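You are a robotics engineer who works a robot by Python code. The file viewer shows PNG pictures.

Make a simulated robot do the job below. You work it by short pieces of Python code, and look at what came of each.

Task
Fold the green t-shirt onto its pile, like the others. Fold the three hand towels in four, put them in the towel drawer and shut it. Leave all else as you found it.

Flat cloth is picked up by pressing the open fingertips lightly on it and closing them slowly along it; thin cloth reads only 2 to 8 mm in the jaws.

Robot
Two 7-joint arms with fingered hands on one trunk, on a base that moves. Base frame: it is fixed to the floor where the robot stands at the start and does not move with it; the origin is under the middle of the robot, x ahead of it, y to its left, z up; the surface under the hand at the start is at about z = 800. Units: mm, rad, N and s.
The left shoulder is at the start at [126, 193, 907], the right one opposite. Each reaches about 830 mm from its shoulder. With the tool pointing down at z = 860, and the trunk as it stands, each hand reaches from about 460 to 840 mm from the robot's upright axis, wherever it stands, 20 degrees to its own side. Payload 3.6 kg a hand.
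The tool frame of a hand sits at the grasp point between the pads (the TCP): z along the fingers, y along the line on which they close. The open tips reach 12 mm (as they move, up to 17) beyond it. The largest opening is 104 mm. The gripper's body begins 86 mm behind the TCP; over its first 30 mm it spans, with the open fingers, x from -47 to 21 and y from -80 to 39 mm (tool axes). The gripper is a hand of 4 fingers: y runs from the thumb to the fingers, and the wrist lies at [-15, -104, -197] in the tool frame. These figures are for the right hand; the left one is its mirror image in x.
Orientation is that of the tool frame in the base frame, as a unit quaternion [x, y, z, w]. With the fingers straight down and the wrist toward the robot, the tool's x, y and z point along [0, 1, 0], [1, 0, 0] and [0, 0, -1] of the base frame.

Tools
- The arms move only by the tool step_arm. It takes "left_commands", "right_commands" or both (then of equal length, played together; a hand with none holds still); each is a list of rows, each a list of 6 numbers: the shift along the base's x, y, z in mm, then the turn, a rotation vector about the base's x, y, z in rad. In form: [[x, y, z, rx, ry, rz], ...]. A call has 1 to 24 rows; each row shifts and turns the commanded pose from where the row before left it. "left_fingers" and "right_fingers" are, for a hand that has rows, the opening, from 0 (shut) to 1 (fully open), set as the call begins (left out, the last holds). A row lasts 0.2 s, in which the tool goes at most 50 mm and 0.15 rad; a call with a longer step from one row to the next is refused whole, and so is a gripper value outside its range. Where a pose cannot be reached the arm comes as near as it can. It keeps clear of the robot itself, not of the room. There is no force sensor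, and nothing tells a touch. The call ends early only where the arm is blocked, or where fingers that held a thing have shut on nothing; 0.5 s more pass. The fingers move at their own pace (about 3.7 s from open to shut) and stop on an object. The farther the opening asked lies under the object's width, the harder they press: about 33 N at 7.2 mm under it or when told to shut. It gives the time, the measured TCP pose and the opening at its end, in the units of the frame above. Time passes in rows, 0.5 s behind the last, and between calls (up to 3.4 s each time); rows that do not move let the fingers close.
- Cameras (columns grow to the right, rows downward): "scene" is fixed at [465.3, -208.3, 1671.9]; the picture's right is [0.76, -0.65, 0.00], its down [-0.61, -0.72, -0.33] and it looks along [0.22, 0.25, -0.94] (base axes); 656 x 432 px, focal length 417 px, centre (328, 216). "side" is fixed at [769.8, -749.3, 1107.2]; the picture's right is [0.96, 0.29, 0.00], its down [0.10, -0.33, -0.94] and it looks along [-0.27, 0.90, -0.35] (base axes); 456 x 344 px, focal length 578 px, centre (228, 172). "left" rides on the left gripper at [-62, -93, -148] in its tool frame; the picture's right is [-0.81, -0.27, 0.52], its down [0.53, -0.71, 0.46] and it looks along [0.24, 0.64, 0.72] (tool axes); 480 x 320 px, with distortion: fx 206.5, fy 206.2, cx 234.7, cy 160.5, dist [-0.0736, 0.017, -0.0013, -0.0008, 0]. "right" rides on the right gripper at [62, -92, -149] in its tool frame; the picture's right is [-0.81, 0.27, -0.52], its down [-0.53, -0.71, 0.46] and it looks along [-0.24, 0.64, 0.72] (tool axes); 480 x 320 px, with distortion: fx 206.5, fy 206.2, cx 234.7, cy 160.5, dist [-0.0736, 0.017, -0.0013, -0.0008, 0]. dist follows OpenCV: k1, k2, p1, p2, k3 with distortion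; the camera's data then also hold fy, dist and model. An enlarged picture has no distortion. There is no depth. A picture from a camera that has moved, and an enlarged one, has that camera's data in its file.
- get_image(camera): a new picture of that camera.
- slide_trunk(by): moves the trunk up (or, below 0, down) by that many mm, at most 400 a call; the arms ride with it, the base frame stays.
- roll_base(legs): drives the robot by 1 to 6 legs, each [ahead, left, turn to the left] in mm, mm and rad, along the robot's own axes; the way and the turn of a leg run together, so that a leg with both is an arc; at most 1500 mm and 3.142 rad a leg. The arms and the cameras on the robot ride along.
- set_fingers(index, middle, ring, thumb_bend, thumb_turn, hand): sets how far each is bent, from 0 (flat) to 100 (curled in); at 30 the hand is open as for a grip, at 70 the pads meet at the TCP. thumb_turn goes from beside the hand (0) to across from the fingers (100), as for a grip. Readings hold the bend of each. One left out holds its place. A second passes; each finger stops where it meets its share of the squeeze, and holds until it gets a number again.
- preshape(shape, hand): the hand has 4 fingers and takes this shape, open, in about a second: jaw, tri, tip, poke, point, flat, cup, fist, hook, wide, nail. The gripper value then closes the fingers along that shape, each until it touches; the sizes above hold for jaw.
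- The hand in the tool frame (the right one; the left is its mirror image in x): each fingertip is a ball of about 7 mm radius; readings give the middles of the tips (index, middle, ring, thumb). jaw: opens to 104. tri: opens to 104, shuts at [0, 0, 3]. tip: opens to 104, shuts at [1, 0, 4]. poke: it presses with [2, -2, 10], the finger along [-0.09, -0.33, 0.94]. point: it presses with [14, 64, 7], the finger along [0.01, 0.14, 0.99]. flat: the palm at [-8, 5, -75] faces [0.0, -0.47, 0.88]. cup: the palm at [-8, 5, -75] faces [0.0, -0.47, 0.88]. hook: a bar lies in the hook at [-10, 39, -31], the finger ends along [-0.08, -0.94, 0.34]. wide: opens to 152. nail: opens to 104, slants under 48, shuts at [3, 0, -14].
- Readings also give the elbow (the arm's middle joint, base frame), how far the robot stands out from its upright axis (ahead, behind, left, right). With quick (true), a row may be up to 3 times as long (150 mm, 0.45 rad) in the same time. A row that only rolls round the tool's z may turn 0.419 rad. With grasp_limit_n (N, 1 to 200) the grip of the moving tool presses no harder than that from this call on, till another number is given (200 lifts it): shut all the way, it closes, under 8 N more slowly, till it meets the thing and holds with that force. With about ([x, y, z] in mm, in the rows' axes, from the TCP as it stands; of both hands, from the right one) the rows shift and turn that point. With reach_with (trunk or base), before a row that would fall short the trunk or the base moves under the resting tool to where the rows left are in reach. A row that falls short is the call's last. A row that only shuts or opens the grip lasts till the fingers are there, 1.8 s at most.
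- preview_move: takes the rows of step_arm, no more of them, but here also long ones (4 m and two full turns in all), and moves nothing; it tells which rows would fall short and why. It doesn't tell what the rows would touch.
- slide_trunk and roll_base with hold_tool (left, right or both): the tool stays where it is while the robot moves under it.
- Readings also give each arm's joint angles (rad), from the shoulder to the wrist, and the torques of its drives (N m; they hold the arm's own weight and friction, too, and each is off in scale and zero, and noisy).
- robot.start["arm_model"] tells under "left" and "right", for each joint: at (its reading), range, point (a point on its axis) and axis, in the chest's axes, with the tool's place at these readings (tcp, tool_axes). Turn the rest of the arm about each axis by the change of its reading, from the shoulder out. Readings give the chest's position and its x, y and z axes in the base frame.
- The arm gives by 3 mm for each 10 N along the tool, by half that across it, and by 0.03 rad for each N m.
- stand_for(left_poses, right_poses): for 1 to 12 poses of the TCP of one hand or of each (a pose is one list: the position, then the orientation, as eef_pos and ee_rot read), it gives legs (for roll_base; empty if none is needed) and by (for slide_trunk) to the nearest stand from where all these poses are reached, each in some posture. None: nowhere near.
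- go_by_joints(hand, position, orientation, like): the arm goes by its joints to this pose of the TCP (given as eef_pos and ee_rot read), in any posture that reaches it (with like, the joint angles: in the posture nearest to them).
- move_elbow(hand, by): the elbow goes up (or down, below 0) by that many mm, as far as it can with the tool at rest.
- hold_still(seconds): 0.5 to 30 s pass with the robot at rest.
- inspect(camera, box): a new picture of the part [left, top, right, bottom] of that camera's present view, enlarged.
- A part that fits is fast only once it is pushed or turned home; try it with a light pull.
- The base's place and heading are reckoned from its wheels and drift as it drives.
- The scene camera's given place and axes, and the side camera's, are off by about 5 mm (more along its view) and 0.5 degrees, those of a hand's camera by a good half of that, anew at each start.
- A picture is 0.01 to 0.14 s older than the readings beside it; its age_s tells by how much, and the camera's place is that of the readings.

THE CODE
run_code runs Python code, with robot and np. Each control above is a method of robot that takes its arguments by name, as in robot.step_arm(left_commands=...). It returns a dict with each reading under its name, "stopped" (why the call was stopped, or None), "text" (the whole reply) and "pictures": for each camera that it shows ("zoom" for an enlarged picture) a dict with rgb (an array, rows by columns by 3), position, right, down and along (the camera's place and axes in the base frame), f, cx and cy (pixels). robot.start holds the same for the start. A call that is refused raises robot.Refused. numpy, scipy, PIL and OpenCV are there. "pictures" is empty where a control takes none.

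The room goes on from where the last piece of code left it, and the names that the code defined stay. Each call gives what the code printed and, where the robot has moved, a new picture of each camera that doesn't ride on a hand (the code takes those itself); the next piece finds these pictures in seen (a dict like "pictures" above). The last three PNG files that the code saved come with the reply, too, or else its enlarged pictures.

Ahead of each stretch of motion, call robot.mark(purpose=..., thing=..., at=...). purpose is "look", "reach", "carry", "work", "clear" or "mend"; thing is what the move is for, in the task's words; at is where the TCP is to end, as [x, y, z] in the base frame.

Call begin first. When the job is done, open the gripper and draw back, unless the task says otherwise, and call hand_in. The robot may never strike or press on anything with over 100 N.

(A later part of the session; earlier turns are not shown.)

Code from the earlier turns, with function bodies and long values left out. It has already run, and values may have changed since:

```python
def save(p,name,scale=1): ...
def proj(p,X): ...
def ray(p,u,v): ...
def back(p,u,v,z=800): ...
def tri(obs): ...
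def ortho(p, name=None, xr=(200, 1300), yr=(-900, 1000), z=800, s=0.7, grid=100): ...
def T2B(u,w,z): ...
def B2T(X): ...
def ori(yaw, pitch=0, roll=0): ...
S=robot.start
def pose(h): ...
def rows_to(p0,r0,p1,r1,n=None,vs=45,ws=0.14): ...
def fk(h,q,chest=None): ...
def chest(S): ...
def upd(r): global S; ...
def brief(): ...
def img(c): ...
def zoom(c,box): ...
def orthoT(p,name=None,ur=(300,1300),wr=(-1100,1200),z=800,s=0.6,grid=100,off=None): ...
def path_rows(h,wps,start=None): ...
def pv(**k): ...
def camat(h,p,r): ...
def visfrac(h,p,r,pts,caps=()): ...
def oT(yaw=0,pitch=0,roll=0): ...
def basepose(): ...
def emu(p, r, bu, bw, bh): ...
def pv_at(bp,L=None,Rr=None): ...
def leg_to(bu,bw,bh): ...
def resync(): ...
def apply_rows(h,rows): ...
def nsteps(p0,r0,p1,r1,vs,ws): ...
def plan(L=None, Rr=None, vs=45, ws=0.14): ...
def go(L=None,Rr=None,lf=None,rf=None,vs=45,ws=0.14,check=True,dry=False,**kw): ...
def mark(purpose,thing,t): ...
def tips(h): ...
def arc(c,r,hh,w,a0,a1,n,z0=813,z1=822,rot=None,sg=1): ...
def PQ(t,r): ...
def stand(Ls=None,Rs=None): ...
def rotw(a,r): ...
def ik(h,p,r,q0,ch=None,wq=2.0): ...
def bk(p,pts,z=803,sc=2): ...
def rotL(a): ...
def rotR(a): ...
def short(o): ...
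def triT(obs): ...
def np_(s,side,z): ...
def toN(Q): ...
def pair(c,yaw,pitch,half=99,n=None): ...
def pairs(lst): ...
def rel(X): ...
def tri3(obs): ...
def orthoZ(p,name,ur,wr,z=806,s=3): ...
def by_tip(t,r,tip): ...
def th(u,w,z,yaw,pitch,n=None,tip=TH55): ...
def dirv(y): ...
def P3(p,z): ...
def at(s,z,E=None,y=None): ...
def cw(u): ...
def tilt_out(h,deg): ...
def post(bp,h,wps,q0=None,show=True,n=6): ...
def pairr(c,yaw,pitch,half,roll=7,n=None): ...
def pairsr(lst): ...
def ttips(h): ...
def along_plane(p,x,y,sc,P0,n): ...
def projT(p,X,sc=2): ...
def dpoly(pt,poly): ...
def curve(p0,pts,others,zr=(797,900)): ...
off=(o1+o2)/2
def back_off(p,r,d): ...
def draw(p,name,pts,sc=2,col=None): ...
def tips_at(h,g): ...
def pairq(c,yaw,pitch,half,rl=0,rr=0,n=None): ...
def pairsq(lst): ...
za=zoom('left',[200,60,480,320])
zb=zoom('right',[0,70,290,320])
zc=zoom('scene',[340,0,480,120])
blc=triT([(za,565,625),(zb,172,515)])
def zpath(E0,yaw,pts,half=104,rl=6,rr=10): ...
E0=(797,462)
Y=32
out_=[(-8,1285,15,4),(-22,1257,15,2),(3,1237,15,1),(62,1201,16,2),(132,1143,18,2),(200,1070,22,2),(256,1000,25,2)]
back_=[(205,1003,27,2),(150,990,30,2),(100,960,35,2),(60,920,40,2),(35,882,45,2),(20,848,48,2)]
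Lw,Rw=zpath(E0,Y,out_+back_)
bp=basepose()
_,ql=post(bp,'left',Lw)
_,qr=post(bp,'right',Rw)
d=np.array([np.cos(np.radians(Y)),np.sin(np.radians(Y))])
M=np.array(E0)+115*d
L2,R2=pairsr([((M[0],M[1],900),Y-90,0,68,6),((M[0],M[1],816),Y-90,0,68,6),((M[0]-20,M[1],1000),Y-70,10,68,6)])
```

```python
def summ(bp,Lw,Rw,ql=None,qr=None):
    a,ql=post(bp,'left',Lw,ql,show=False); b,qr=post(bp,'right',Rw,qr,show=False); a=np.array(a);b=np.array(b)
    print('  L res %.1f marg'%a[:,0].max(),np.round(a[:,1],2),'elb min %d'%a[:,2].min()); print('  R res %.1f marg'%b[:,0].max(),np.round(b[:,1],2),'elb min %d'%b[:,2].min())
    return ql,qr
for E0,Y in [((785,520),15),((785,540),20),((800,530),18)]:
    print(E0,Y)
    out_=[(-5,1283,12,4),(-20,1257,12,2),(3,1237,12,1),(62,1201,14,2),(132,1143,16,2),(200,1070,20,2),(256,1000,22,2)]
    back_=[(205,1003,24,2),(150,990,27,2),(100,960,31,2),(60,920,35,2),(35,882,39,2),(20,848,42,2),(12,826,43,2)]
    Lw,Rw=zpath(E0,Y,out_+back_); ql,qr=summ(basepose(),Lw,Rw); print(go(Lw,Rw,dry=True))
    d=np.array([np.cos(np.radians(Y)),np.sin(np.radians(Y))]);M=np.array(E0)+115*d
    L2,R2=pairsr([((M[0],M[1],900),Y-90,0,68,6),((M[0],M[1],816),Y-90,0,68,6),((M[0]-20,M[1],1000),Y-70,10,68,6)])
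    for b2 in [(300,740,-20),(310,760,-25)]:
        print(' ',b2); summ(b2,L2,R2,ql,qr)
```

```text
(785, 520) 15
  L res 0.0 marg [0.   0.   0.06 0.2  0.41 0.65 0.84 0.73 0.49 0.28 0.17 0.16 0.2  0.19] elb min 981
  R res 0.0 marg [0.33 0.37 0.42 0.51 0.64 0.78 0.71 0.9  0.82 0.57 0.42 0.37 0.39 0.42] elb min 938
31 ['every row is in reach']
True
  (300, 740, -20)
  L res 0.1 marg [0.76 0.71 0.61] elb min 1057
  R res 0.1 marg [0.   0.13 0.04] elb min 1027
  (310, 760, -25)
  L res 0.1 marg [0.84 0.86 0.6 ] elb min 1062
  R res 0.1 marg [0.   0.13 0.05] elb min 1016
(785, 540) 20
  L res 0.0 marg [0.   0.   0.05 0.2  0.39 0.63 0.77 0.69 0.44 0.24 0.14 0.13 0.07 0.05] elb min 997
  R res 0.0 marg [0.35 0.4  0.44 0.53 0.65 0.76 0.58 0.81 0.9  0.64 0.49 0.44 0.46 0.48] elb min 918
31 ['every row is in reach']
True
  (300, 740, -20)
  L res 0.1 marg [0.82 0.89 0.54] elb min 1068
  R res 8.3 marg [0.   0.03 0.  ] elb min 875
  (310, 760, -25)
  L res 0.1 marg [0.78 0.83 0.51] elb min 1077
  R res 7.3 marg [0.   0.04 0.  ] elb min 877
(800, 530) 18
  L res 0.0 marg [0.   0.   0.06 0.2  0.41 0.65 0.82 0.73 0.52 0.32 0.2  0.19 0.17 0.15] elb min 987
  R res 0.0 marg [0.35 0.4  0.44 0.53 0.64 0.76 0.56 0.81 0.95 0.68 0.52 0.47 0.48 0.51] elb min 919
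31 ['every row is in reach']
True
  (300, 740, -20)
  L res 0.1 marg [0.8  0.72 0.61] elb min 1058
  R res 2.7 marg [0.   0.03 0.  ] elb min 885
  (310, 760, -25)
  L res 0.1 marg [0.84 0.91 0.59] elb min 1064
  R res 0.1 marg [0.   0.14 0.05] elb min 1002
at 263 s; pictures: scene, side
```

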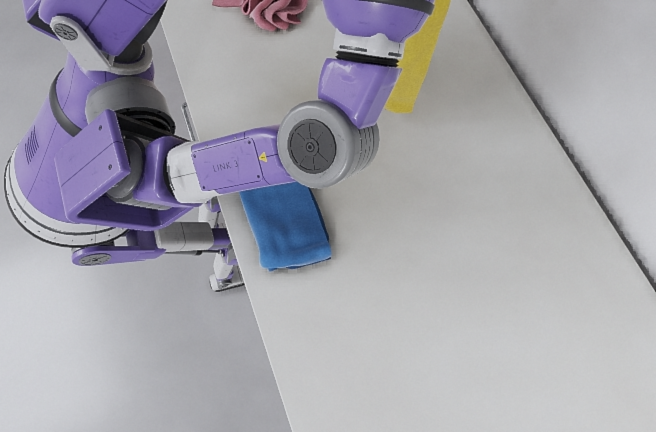

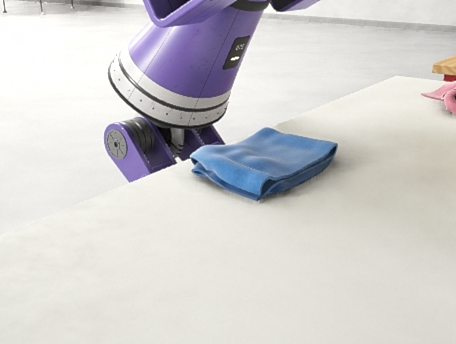

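```python
E0=(795,525);Y=16
out_=[(-3,1283,12,3),(-18,1257,12,2),(5,1237,12,1),(64,1201,14,2),(134,1143,16,2),(202,1070,20,2),(256,1002,22,2)]
Lw,Rw=zpath(E0,Y,out_,half=103)
mark('work','yellow hand towel',(1041,596,1002)); go(Lw,Rw); brief()
A=img('left'); save(A,'l.png',2); B=img('right'); save(B,'r.png',2)
```

```text
left at [1013.1  694.6 1002.2] err [0.4 0.1 0.2] ang 0.1 open 0.0
right at [1069.   496.8 1002.5] err [-0.5  0.2  0.5] ang 0.1 open 0.0
left T [1013.1  694.6 1002.2] B [1186.3, 318.7, 1002.2] open 0.0 q [ 2.14  0.65 -1.47  1.45  0.66 -1.12  1.25] elb [ 617.  864. 1113.]
right T [1069.   496.8 1002.5] B [1173.3, 113.5, 1002.5] open 0.0 q [ 2.08  0.23 -1.29  0.83  1.16 -0.7   0.4 ] elb [ 667.  270. 1101.]
base [426.6, 381.9, -0.334] chest [485.7, 362.0, 1119.3] [0.8008, -0.275, -0.532] trunk [-342.0, 195.0] out [830.0, 280.0, 430.0, 310.0] clock 267.0
at 267 s; pictures: scene, side, l.png, r.png
```

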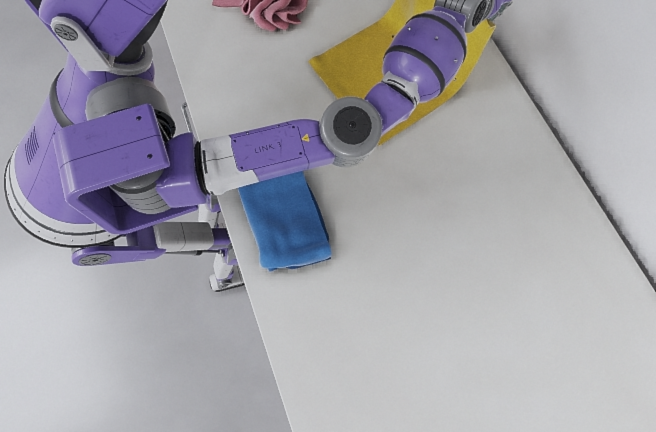

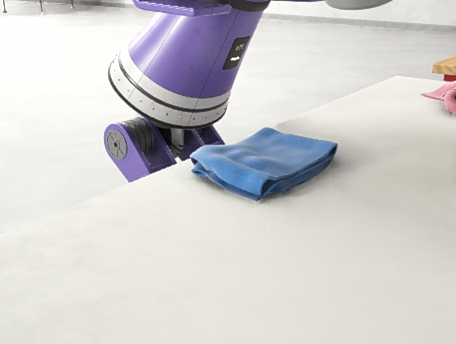

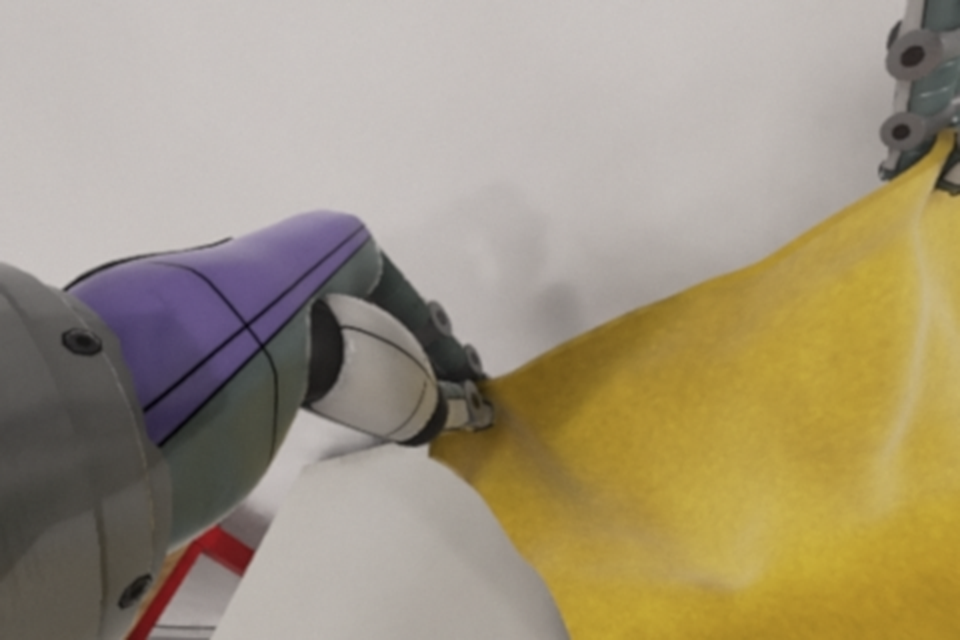

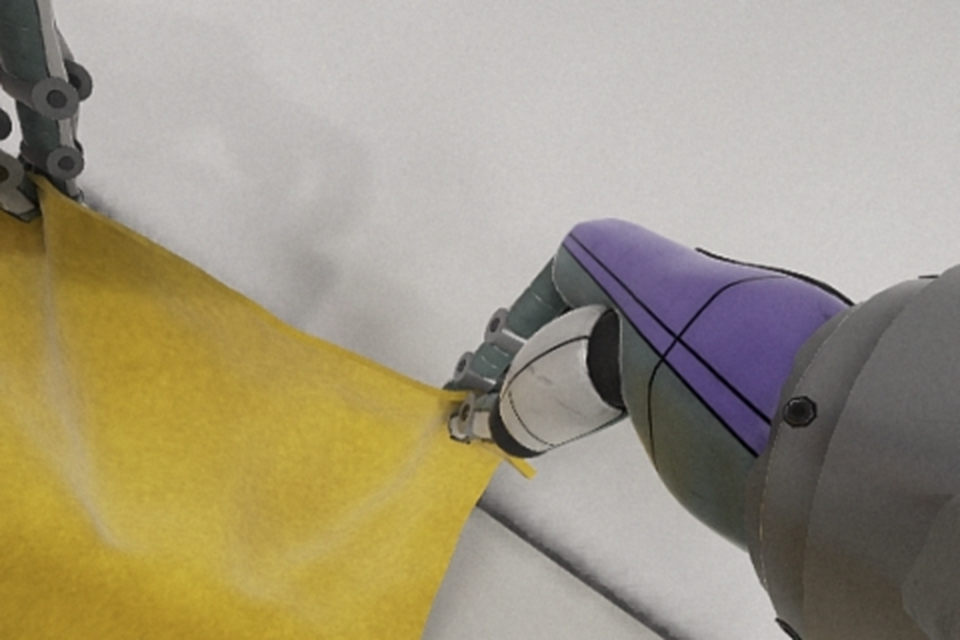

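```python
zc=zoom('scene',[290,0,470,160]); save(zc,'zc.png',2)
orthoT(zc,'oc.png',ur=(650,1100),wr=(280,800),s=2,grid=50,z=804)
```

```text
at 268 s; pictures: zc.png, oc.png
```

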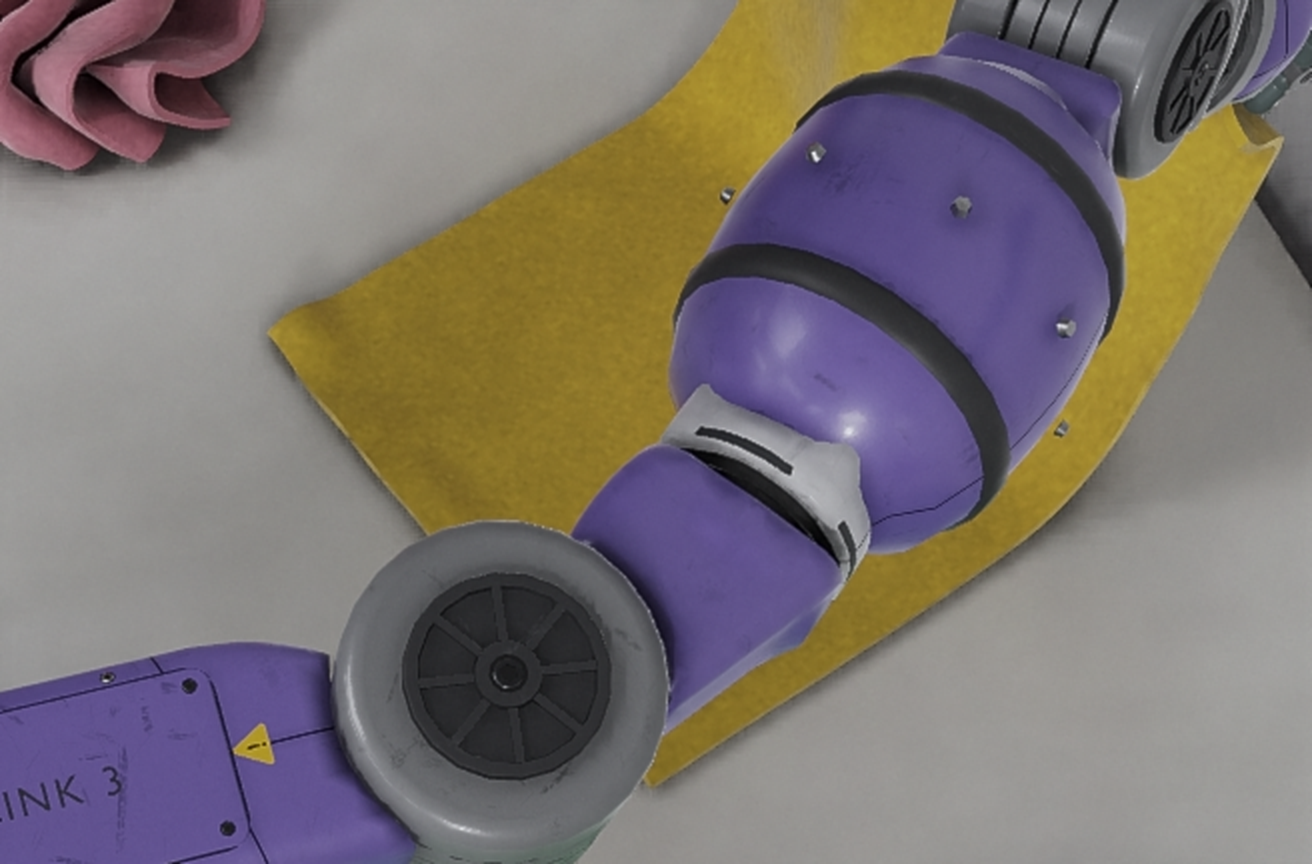

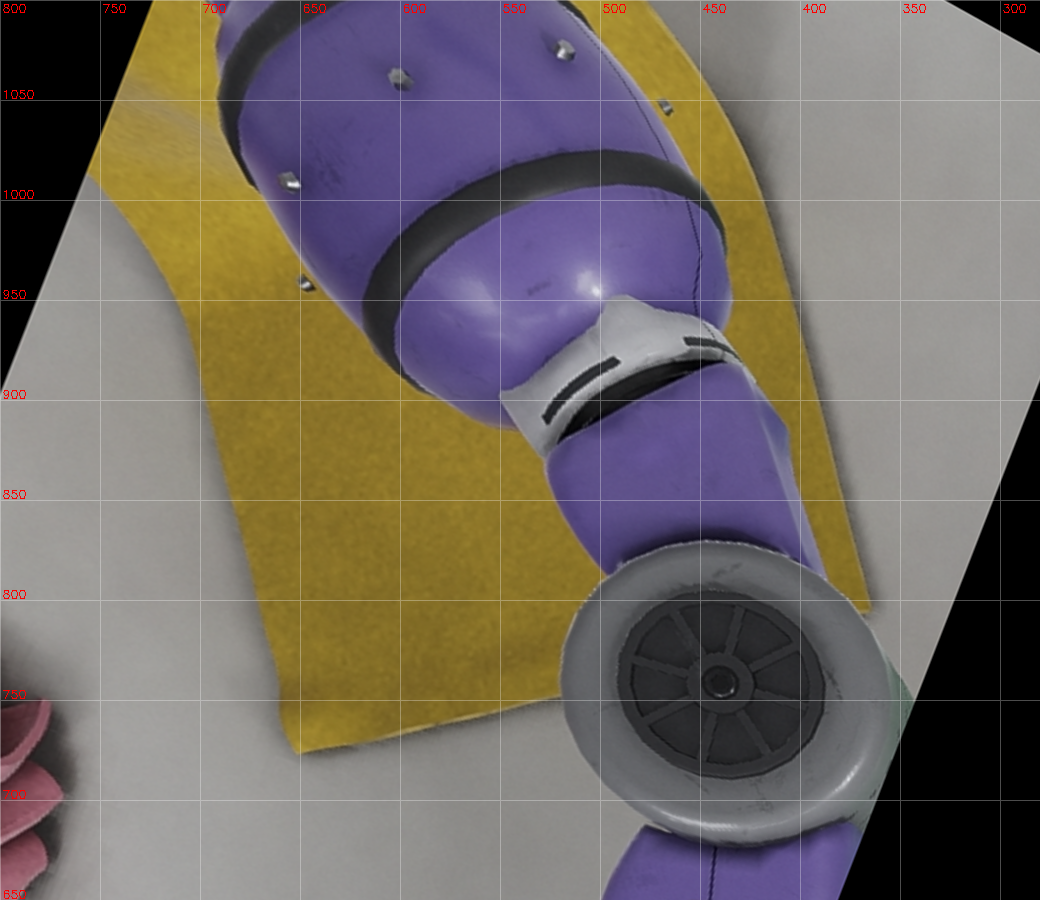

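```python
def in_tool(h,p,x,y,yy=-3,sc=2):
    P,r=pose(h); o=np.array(p['position'],float); d=back(p,x/sc,y/sc,0)-o; d/=np.linalg.norm(d)
    o=r.inv().apply(o-P); d=r.inv().apply(d); t=(yy-o[1])/d[1]; return (o+t*d).round(1)
za=zoom('left',[190,170,290,260]); save(za,'za.png',2); zb=zoom('right',[200,170,300,260]); save(zb,'zb.png',2)
for yy in (-20,-10,0,10): print(yy,in_tool('left',A,431,456,yy),in_tool('right',B,533,476,yy))
print('right corner',tri3([(B,533,476,2),(zc,1281,142,2)]))
```

```text
-20 [ 20.8 -20.   -9.5] [-38.6 -20.   -6. ]
-10 [ 32.3 -10.    9.5] [-52.3 -10.   13.6]
0 [43.8  0.  28.6] [-66.    0.   33.3]
10 [55.2 10.  47.7] [-79.8  10.   52.9]
right corner (array([1075.5,  450.9,  983.4]), array([0.1, 0.1]))
at 268 s; pictures: za.png, zb.png
```

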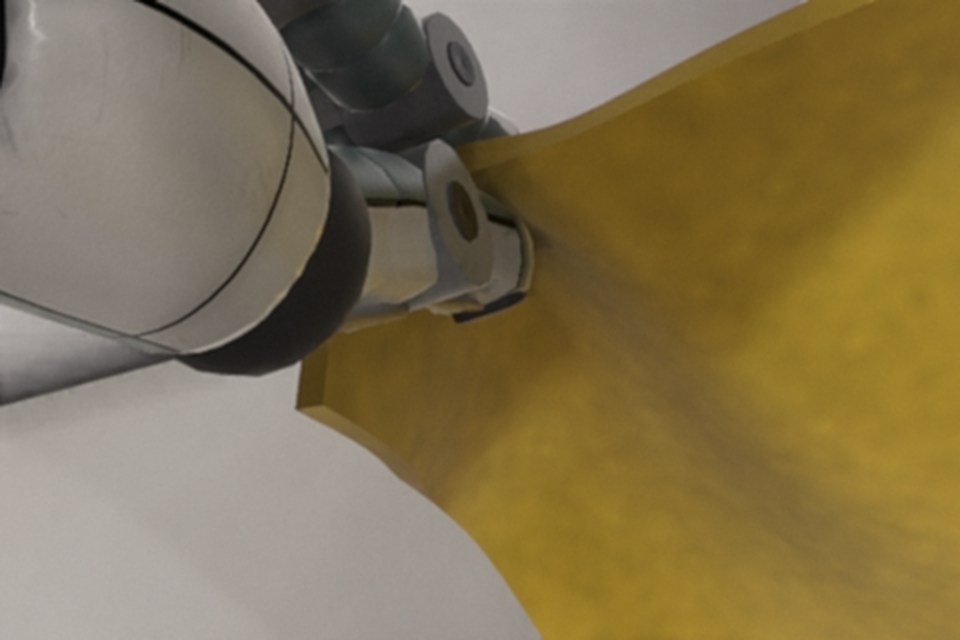

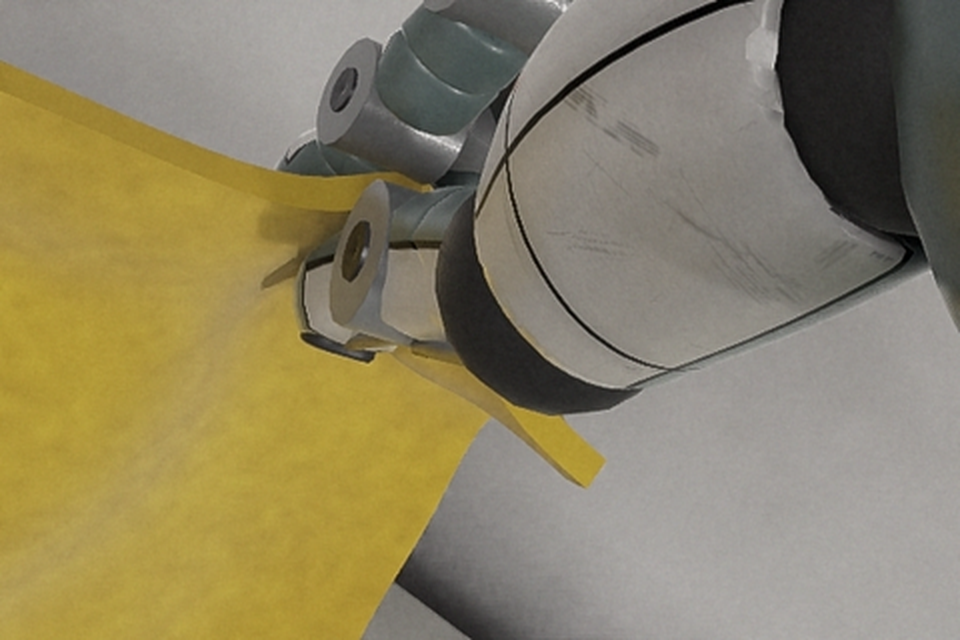

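```python
E0=(763.5,523.1);Y=14.2
back_=[(245,1002,22,2),(200,1003,24,2),(148,992,27,2),(98,962,31,2),(58,922,35,2),(34,884,38,2),(22,850,40,2)]
Lw,Rw=zpath(E0,Y,back_+[(12,826,42,2)],half=103); summ(basepose(),Lw,Rw)
if go(Lw,Rw,dry=True):
    mark('work','yellow hand towel',(775,526,826)); go(Lw[:-1],Rw[:-1]); brief()
    A=img('left'); save(A,'l.png',2); B=img('right'); save(B,'r.png',2)
```

```text
L res 0.0 marg [0.81 0.64 0.4  0.2  0.09 0.08 0.14 0.15] elb min 982
  R res 0.0 marg [0.81 0.95 0.71 0.46 0.32 0.28 0.31 0.34] elb min 946
16 ['every row is in reach']
left at [758.7 628.2 850.8] err [-0.8 -0.2  0.8] ang 0.2 open 0.0
right at [809.  428.  851.3] err [-1.1 -0.6  1.3] ang 0.3 open 0.0
left T [758.7 628.2 850.8] B [924.3, 340.5, 850.8] open 0.0 q [ 1.7   0.76 -1.9   2.38 -0.39 -1.83  1.9 ] elb [ 571.  892. 1001.]
right T [809.  428.  851.3] B [905.2, 135.0, 851.3] open 0.0 q [ 1.3   0.96 -1.29  2.21 -0.38 -0.82  1.59] elb [500.  71. 967.]
base [426.7, 381.9, -0.334] chest [485.5, 362.0, 1120.9] [0.8017, -0.2752, -0.5307] trunk [-342.0, 195.0] out [560.0, 280.0, 460.0, 500.0] clock 271.0
at 271 s; pictures: scene, side, l.png, r.png
```

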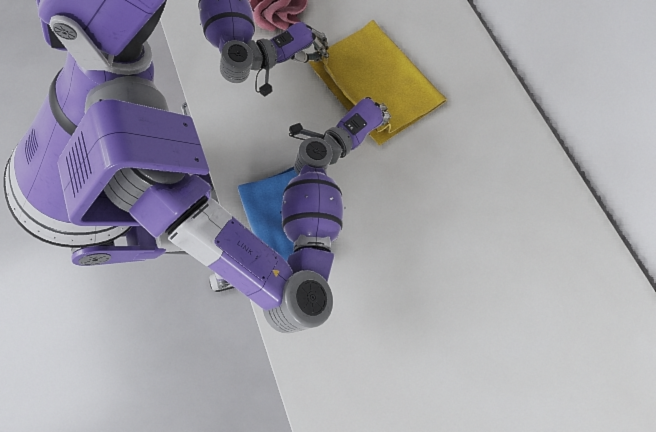

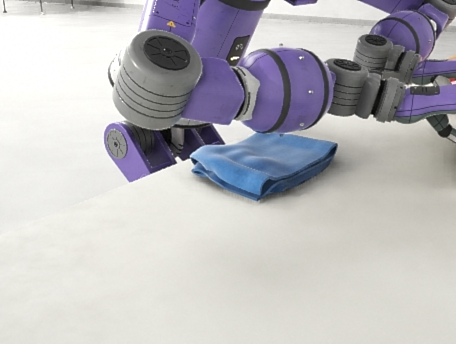

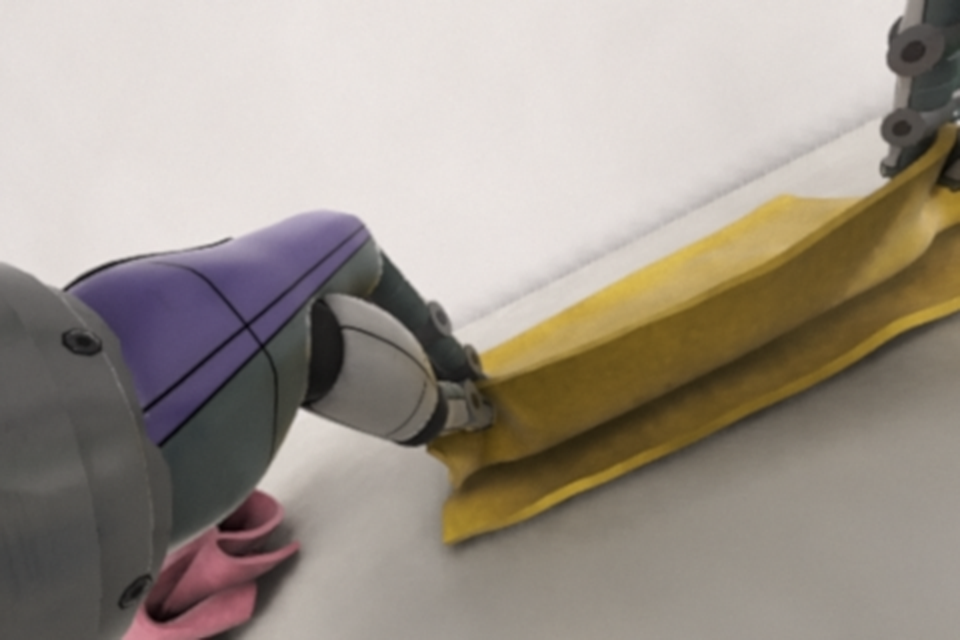

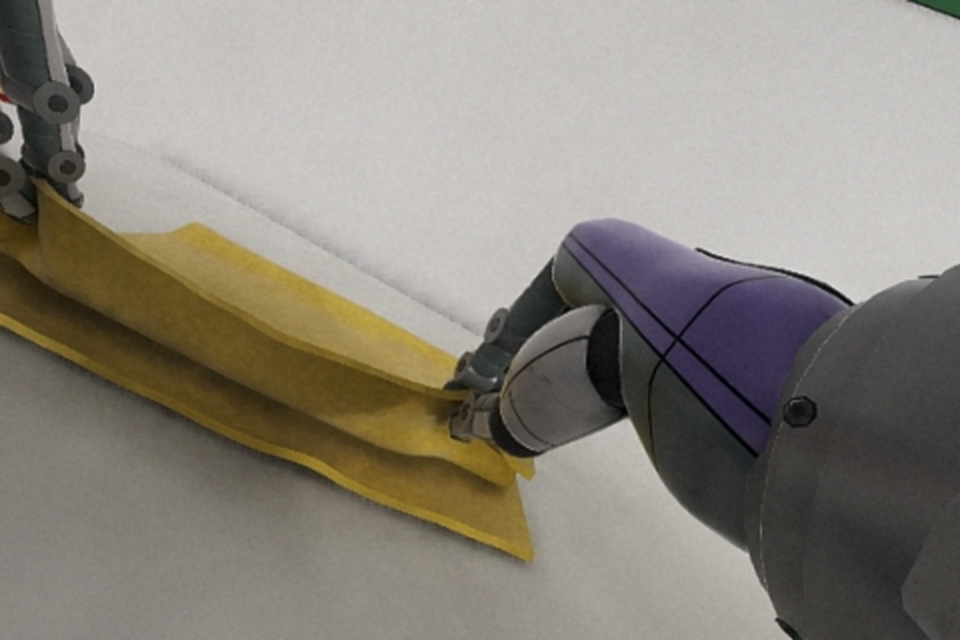

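```python
def sl(X,E=(766,513.4),Y=14.2):
    X=np.atleast_2d(X); d=np.array([np.cos(np.radians(Y)),np.sin(np.radians(Y))]); l=np.array([-d[1],d[0]])
    return np.c_[(X[:,:2]-E)@d,(X[:,:2]-E)@l,X[:,2]].round(1)
zc=zoom('scene',[290,0,470,160]); save(zc,'zc.png',2)
print('BL,BR',sl(bk(A,[(447,545)],801)),sl(bk(B,[(531,563)],801)))
print('nose',sl(bk(seen['scene'],[(373,20),(446,99)],818,sc=1)+off))
print('nose tri',sl(tri3([(B,193,224,2),(seen['scene'],373,20,1)])[0]),sl(tri3([(A,785,196,2),(seen['scene'],446,99,1)])[0]))
print('touch line',sl(bk(A,[(470,478),(600,425),(760,350),(900,275)],808)),sl(bk(B,[(60,290),(200,370),(370,448),(500,487)],808)))
print('tcp',sl(B2T(S['left_eef_pos'])),sl(B2T(S['right_eef_pos'])))
q=np.array(S['right_joint angles']); print([B2T(x).round() for x in fk('right',q,chest(S))[2]])
```

```text
BL,BR [[  3.4 153.7 801. ]] [[   2.8 -151.2  801. ]]
nose [[ 208.4  148.2  818. ]
 [ 203.9 -146.7  818. ]]
nose tri [[197.4 144.9 821.1]] [[ 198.2 -147.1  815.3]]
touch line [[ 36.4 140.2 808. ]
 [ 27.9  69.7 808. ]
 [ 23.6  -6.1 808. ]
 [ 25.1 -71.  808. ]] [[  31.9   96.2  808. ]
 [  23.1   19.3  808. ]
 [  24.7  -64.6  808. ]
 [  41.8 -135.7  808. ]]
tcp [[ 21.1 113.1 850.8]] [[ 20.7 -93.3 851.3]]
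[array([ 356.,  378., 1110.]), array([ 356.,  310., 1110.]), array([ 393.,  234., 1071.]), array([500.,  72., 967.]), array([555., 148., 944.]), array([624., 331., 931.]), array([674., 351., 919.])]
at 271 s; pictures: zc.png
```

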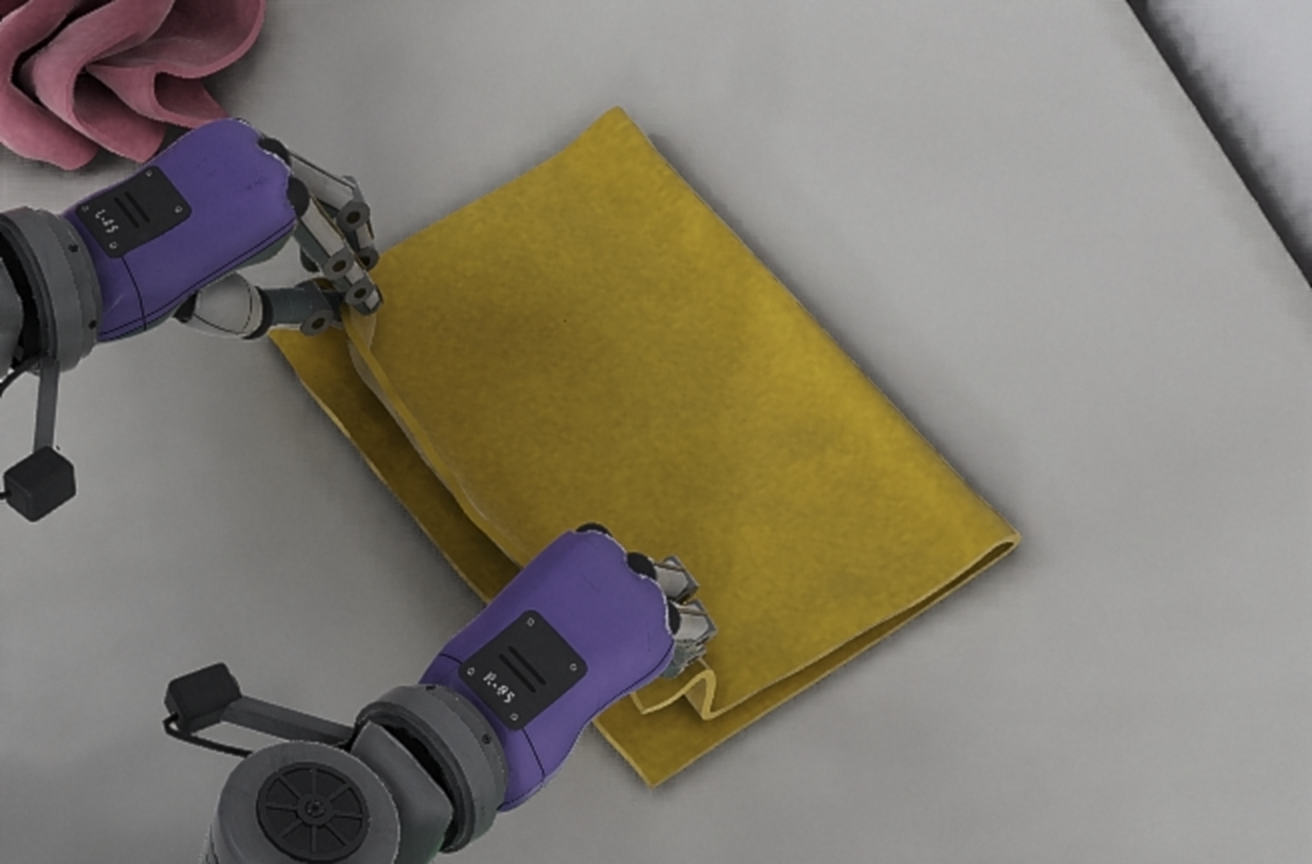

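```python
redo=[(45,905,34,2),(90,960,28,2),(150,1015,24,2),(210,1042,22,2),(252,1010,22,2),(200,1003,23,2),(150,960,25,2),(100,915,28,2),(60,877,30,2),(35,852,32,2),(24,840,32,2)]
Lw,Rw=zpath(E0,Y,redo,half=103); summ(basepose(),Lw,Rw)
if go(Lw,Rw,dry=True):
    mark('mend','yellow hand towel',(787,529,840)); go(Lw,Rw); brief()
    A=img('left'); save(A,'l.png',2); B=img('right'); save(B,'r.png',2)
    zc=zoom('scene',[290,0,470,160]); save(zc,'zc.png',2)
    q=np.array(S['right_joint angles']); print([B2T(x).round() for x in fk('right',q,chest(S))[2]])
```

```text
L res 0.0 marg [0.08 0.19 0.45 0.68 0.81 0.65 0.43 0.25 0.17 0.14 0.14] elb min 1002
  R res 0.0 marg [0.29 0.45 0.75 0.87 0.79 0.95 0.74 0.52 0.4  0.34 0.33] elb min 972
22 ['every row is in reach']
left at [761.4 629.4 840.6] err [-0.1  0.6  0.6] ang 0.2 open 0.0
right at [811.3 428.9 841.2] err [-0.7 -0.2  1.2] ang 0.3 open 0.0
left T [761.4 629.4 840.6] B [927.2, 340.8, 840.6] open 0.0 q [ 1.69  0.8  -1.78  2.38 -0.2  -1.74  1.86] elb [ 563.  902. 1002.]
right T [811.3 428.9 841.2] B [907.7, 135.1, 841.2] open 0.0 q [ 1.39  0.95 -1.31  2.19 -0.09 -0.85  1.45] elb [515.  75. 976.]
base [426.7, 381.9, -0.334] chest [485.7, 362.0, 1120.1] [0.8012, -0.2751, -0.5314] trunk [-342.0, 195.0] out [560.0, 280.0, 460.0, 500.0] clock 276.0
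[array([ 356.,  378., 1109.]), array([ 356.,  310., 1109.]), array([ 397.,  235., 1073.]), array([515.,  75., 977.]), array([571., 152., 958.]), array([640., 335., 950.]), array([687., 355., 930.])]
at 276 s; pictures: scene, side, l.png, r.png, zc.png
```

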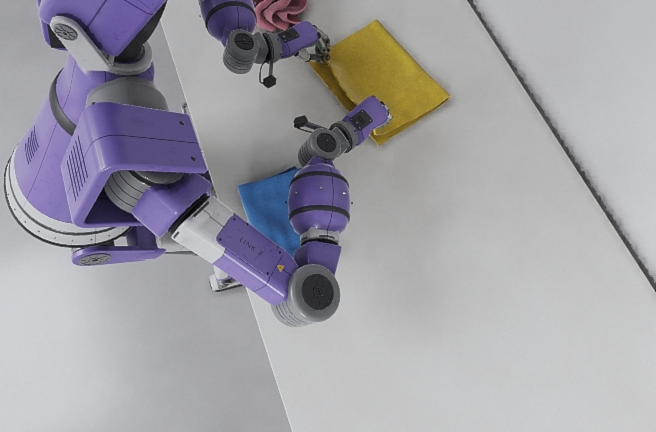

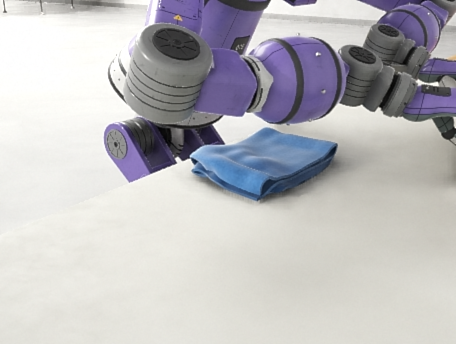

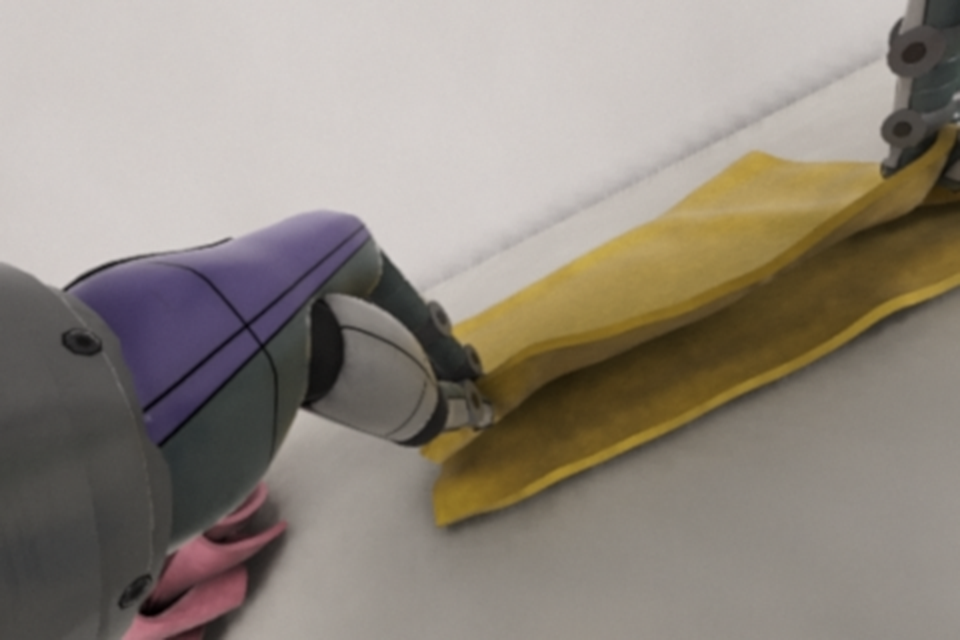

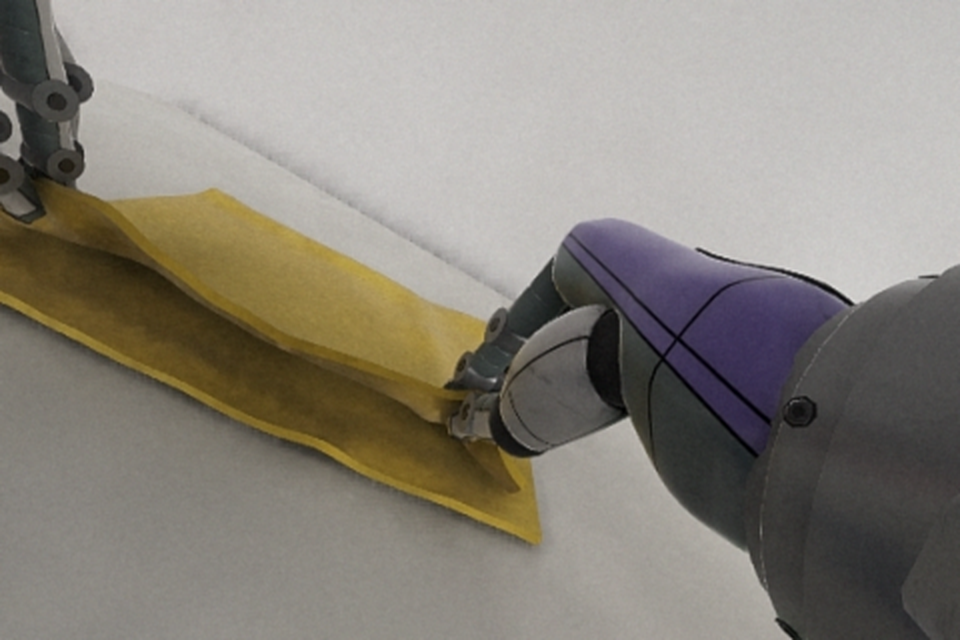

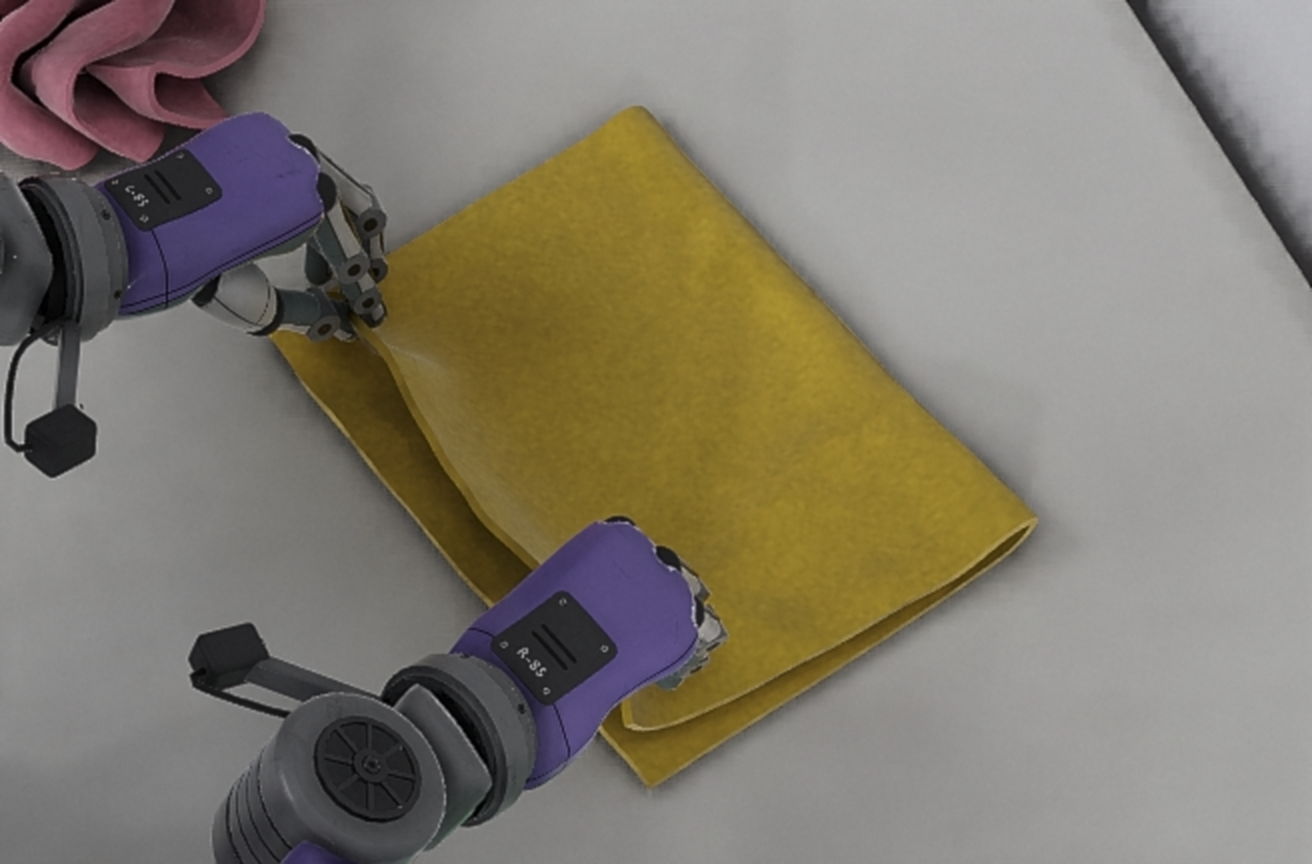

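```python
mark('work','yellow hand towel',(776,526,826))
Lw,Rw=zpath(E0,Y,[(13,827,36,3)],half=103); go(Lw,Rw)
mark('clear','yellow hand towel',(775,526,930))
Lw,Rw=zpath(E0,Y,[(12,830,36,2),(-6,845,35,3),(-8,880,28,2),(20,940,10,3)],half=103); summ(basepose(),Lw,Rw); go(Lw,Rw,lf=0.3,rf=0.3)
A=img('left'); save(A,'l.png',2); B=img('right'); save(B,'r.png',2)
zc=zoom('scene',[290,0,470,160]); save(zc,'zc.png',2)
```

```text
left at [750.7 626.3 827.8] err [-0.1  0.2  0.8] ang 0.3 open 0.0
right at [800.5 426.4 827.9] err [-0.9 -0.   0.9] ang 0.2 open 0.0
  L res 6.9 marg [0.14 0.06 0.   0.11] elb min 988
  R res 0.0 marg [0.31 0.22 0.15 0.35] elb min 961
Traceback (most recent call last):
  File "code136", line 5, in <module>
    Lw,Rw=zpath(E0,Y,[(12,830,36,2),(-6,845,35,3),(-8,880,28,2),(20,940,10,3)],half=103); summ(basepose(),Lw,Rw); go(Lw,Rw,lf=0.3,rf=0.3)
                                                                                                                  ~~^^^^^^^^^^^^^^^^^^^^^
  File "code16", line 40, in go
    if not all('every' in x for x in o): raise RuntimeError('not in reach: '+str(o))
                                         ^^^^^^^^^^^^^^^^^^^^^^^^^^^^^^^^^^^^^^^^^^^
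RuntimeError: not in reach: ['left hand would fall short: row 7 (row 7: joint 4 at its end (1 is at the shoulder); short by 14.0 mm and 0.052 rad; another posture of the arm reaches the last pose; with reach_with the robot looks for a place from which the rows are in reach)']
at 277 s; pictures: scene, side
```

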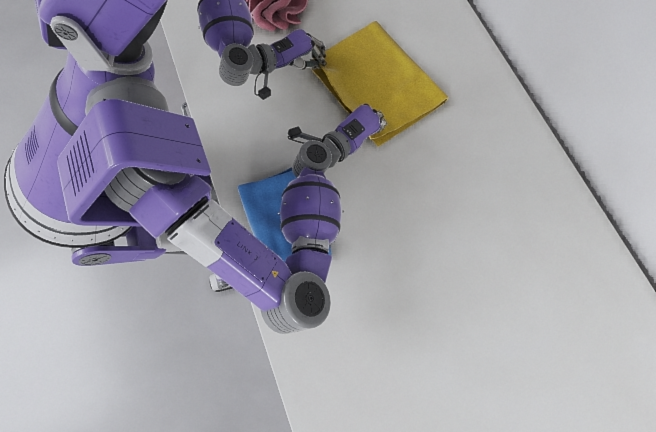

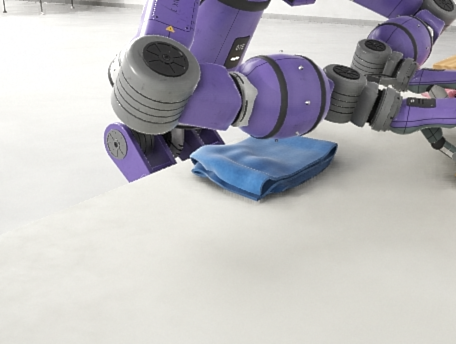

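```python
Lw,Rw=zpath(E0,Y,[(12,831,35,3),(0,847,30,3),(8,885,20,2),(60,945,5,3)],half=103); summ(basepose(),Lw,Rw); go(Lw,Rw,lf=0.4,rf=0.4)
A=img('left'); save(A,'l.png',2); B=img('right'); save(B,'r.png',2)
zc=zoom('scene',[290,0,470,160]); save(zc,'zc.png',2)
```

```text
L res 0.0 marg [0.14 0.06 0.03 0.3 ] elb min 990
  R res 0.0 marg [0.31 0.23 0.24 0.58] elb min 963
left at [796.5 638.2 946.2] err [0.1 0.5 1.2] ang 0.2 open 41.0
right at [846.9 438.2 946.2] err [0.  0.2 1.2] ang 0.2 open 42.5
at 280 s; pictures: scene, side, l.png, r.png, zc.png
```

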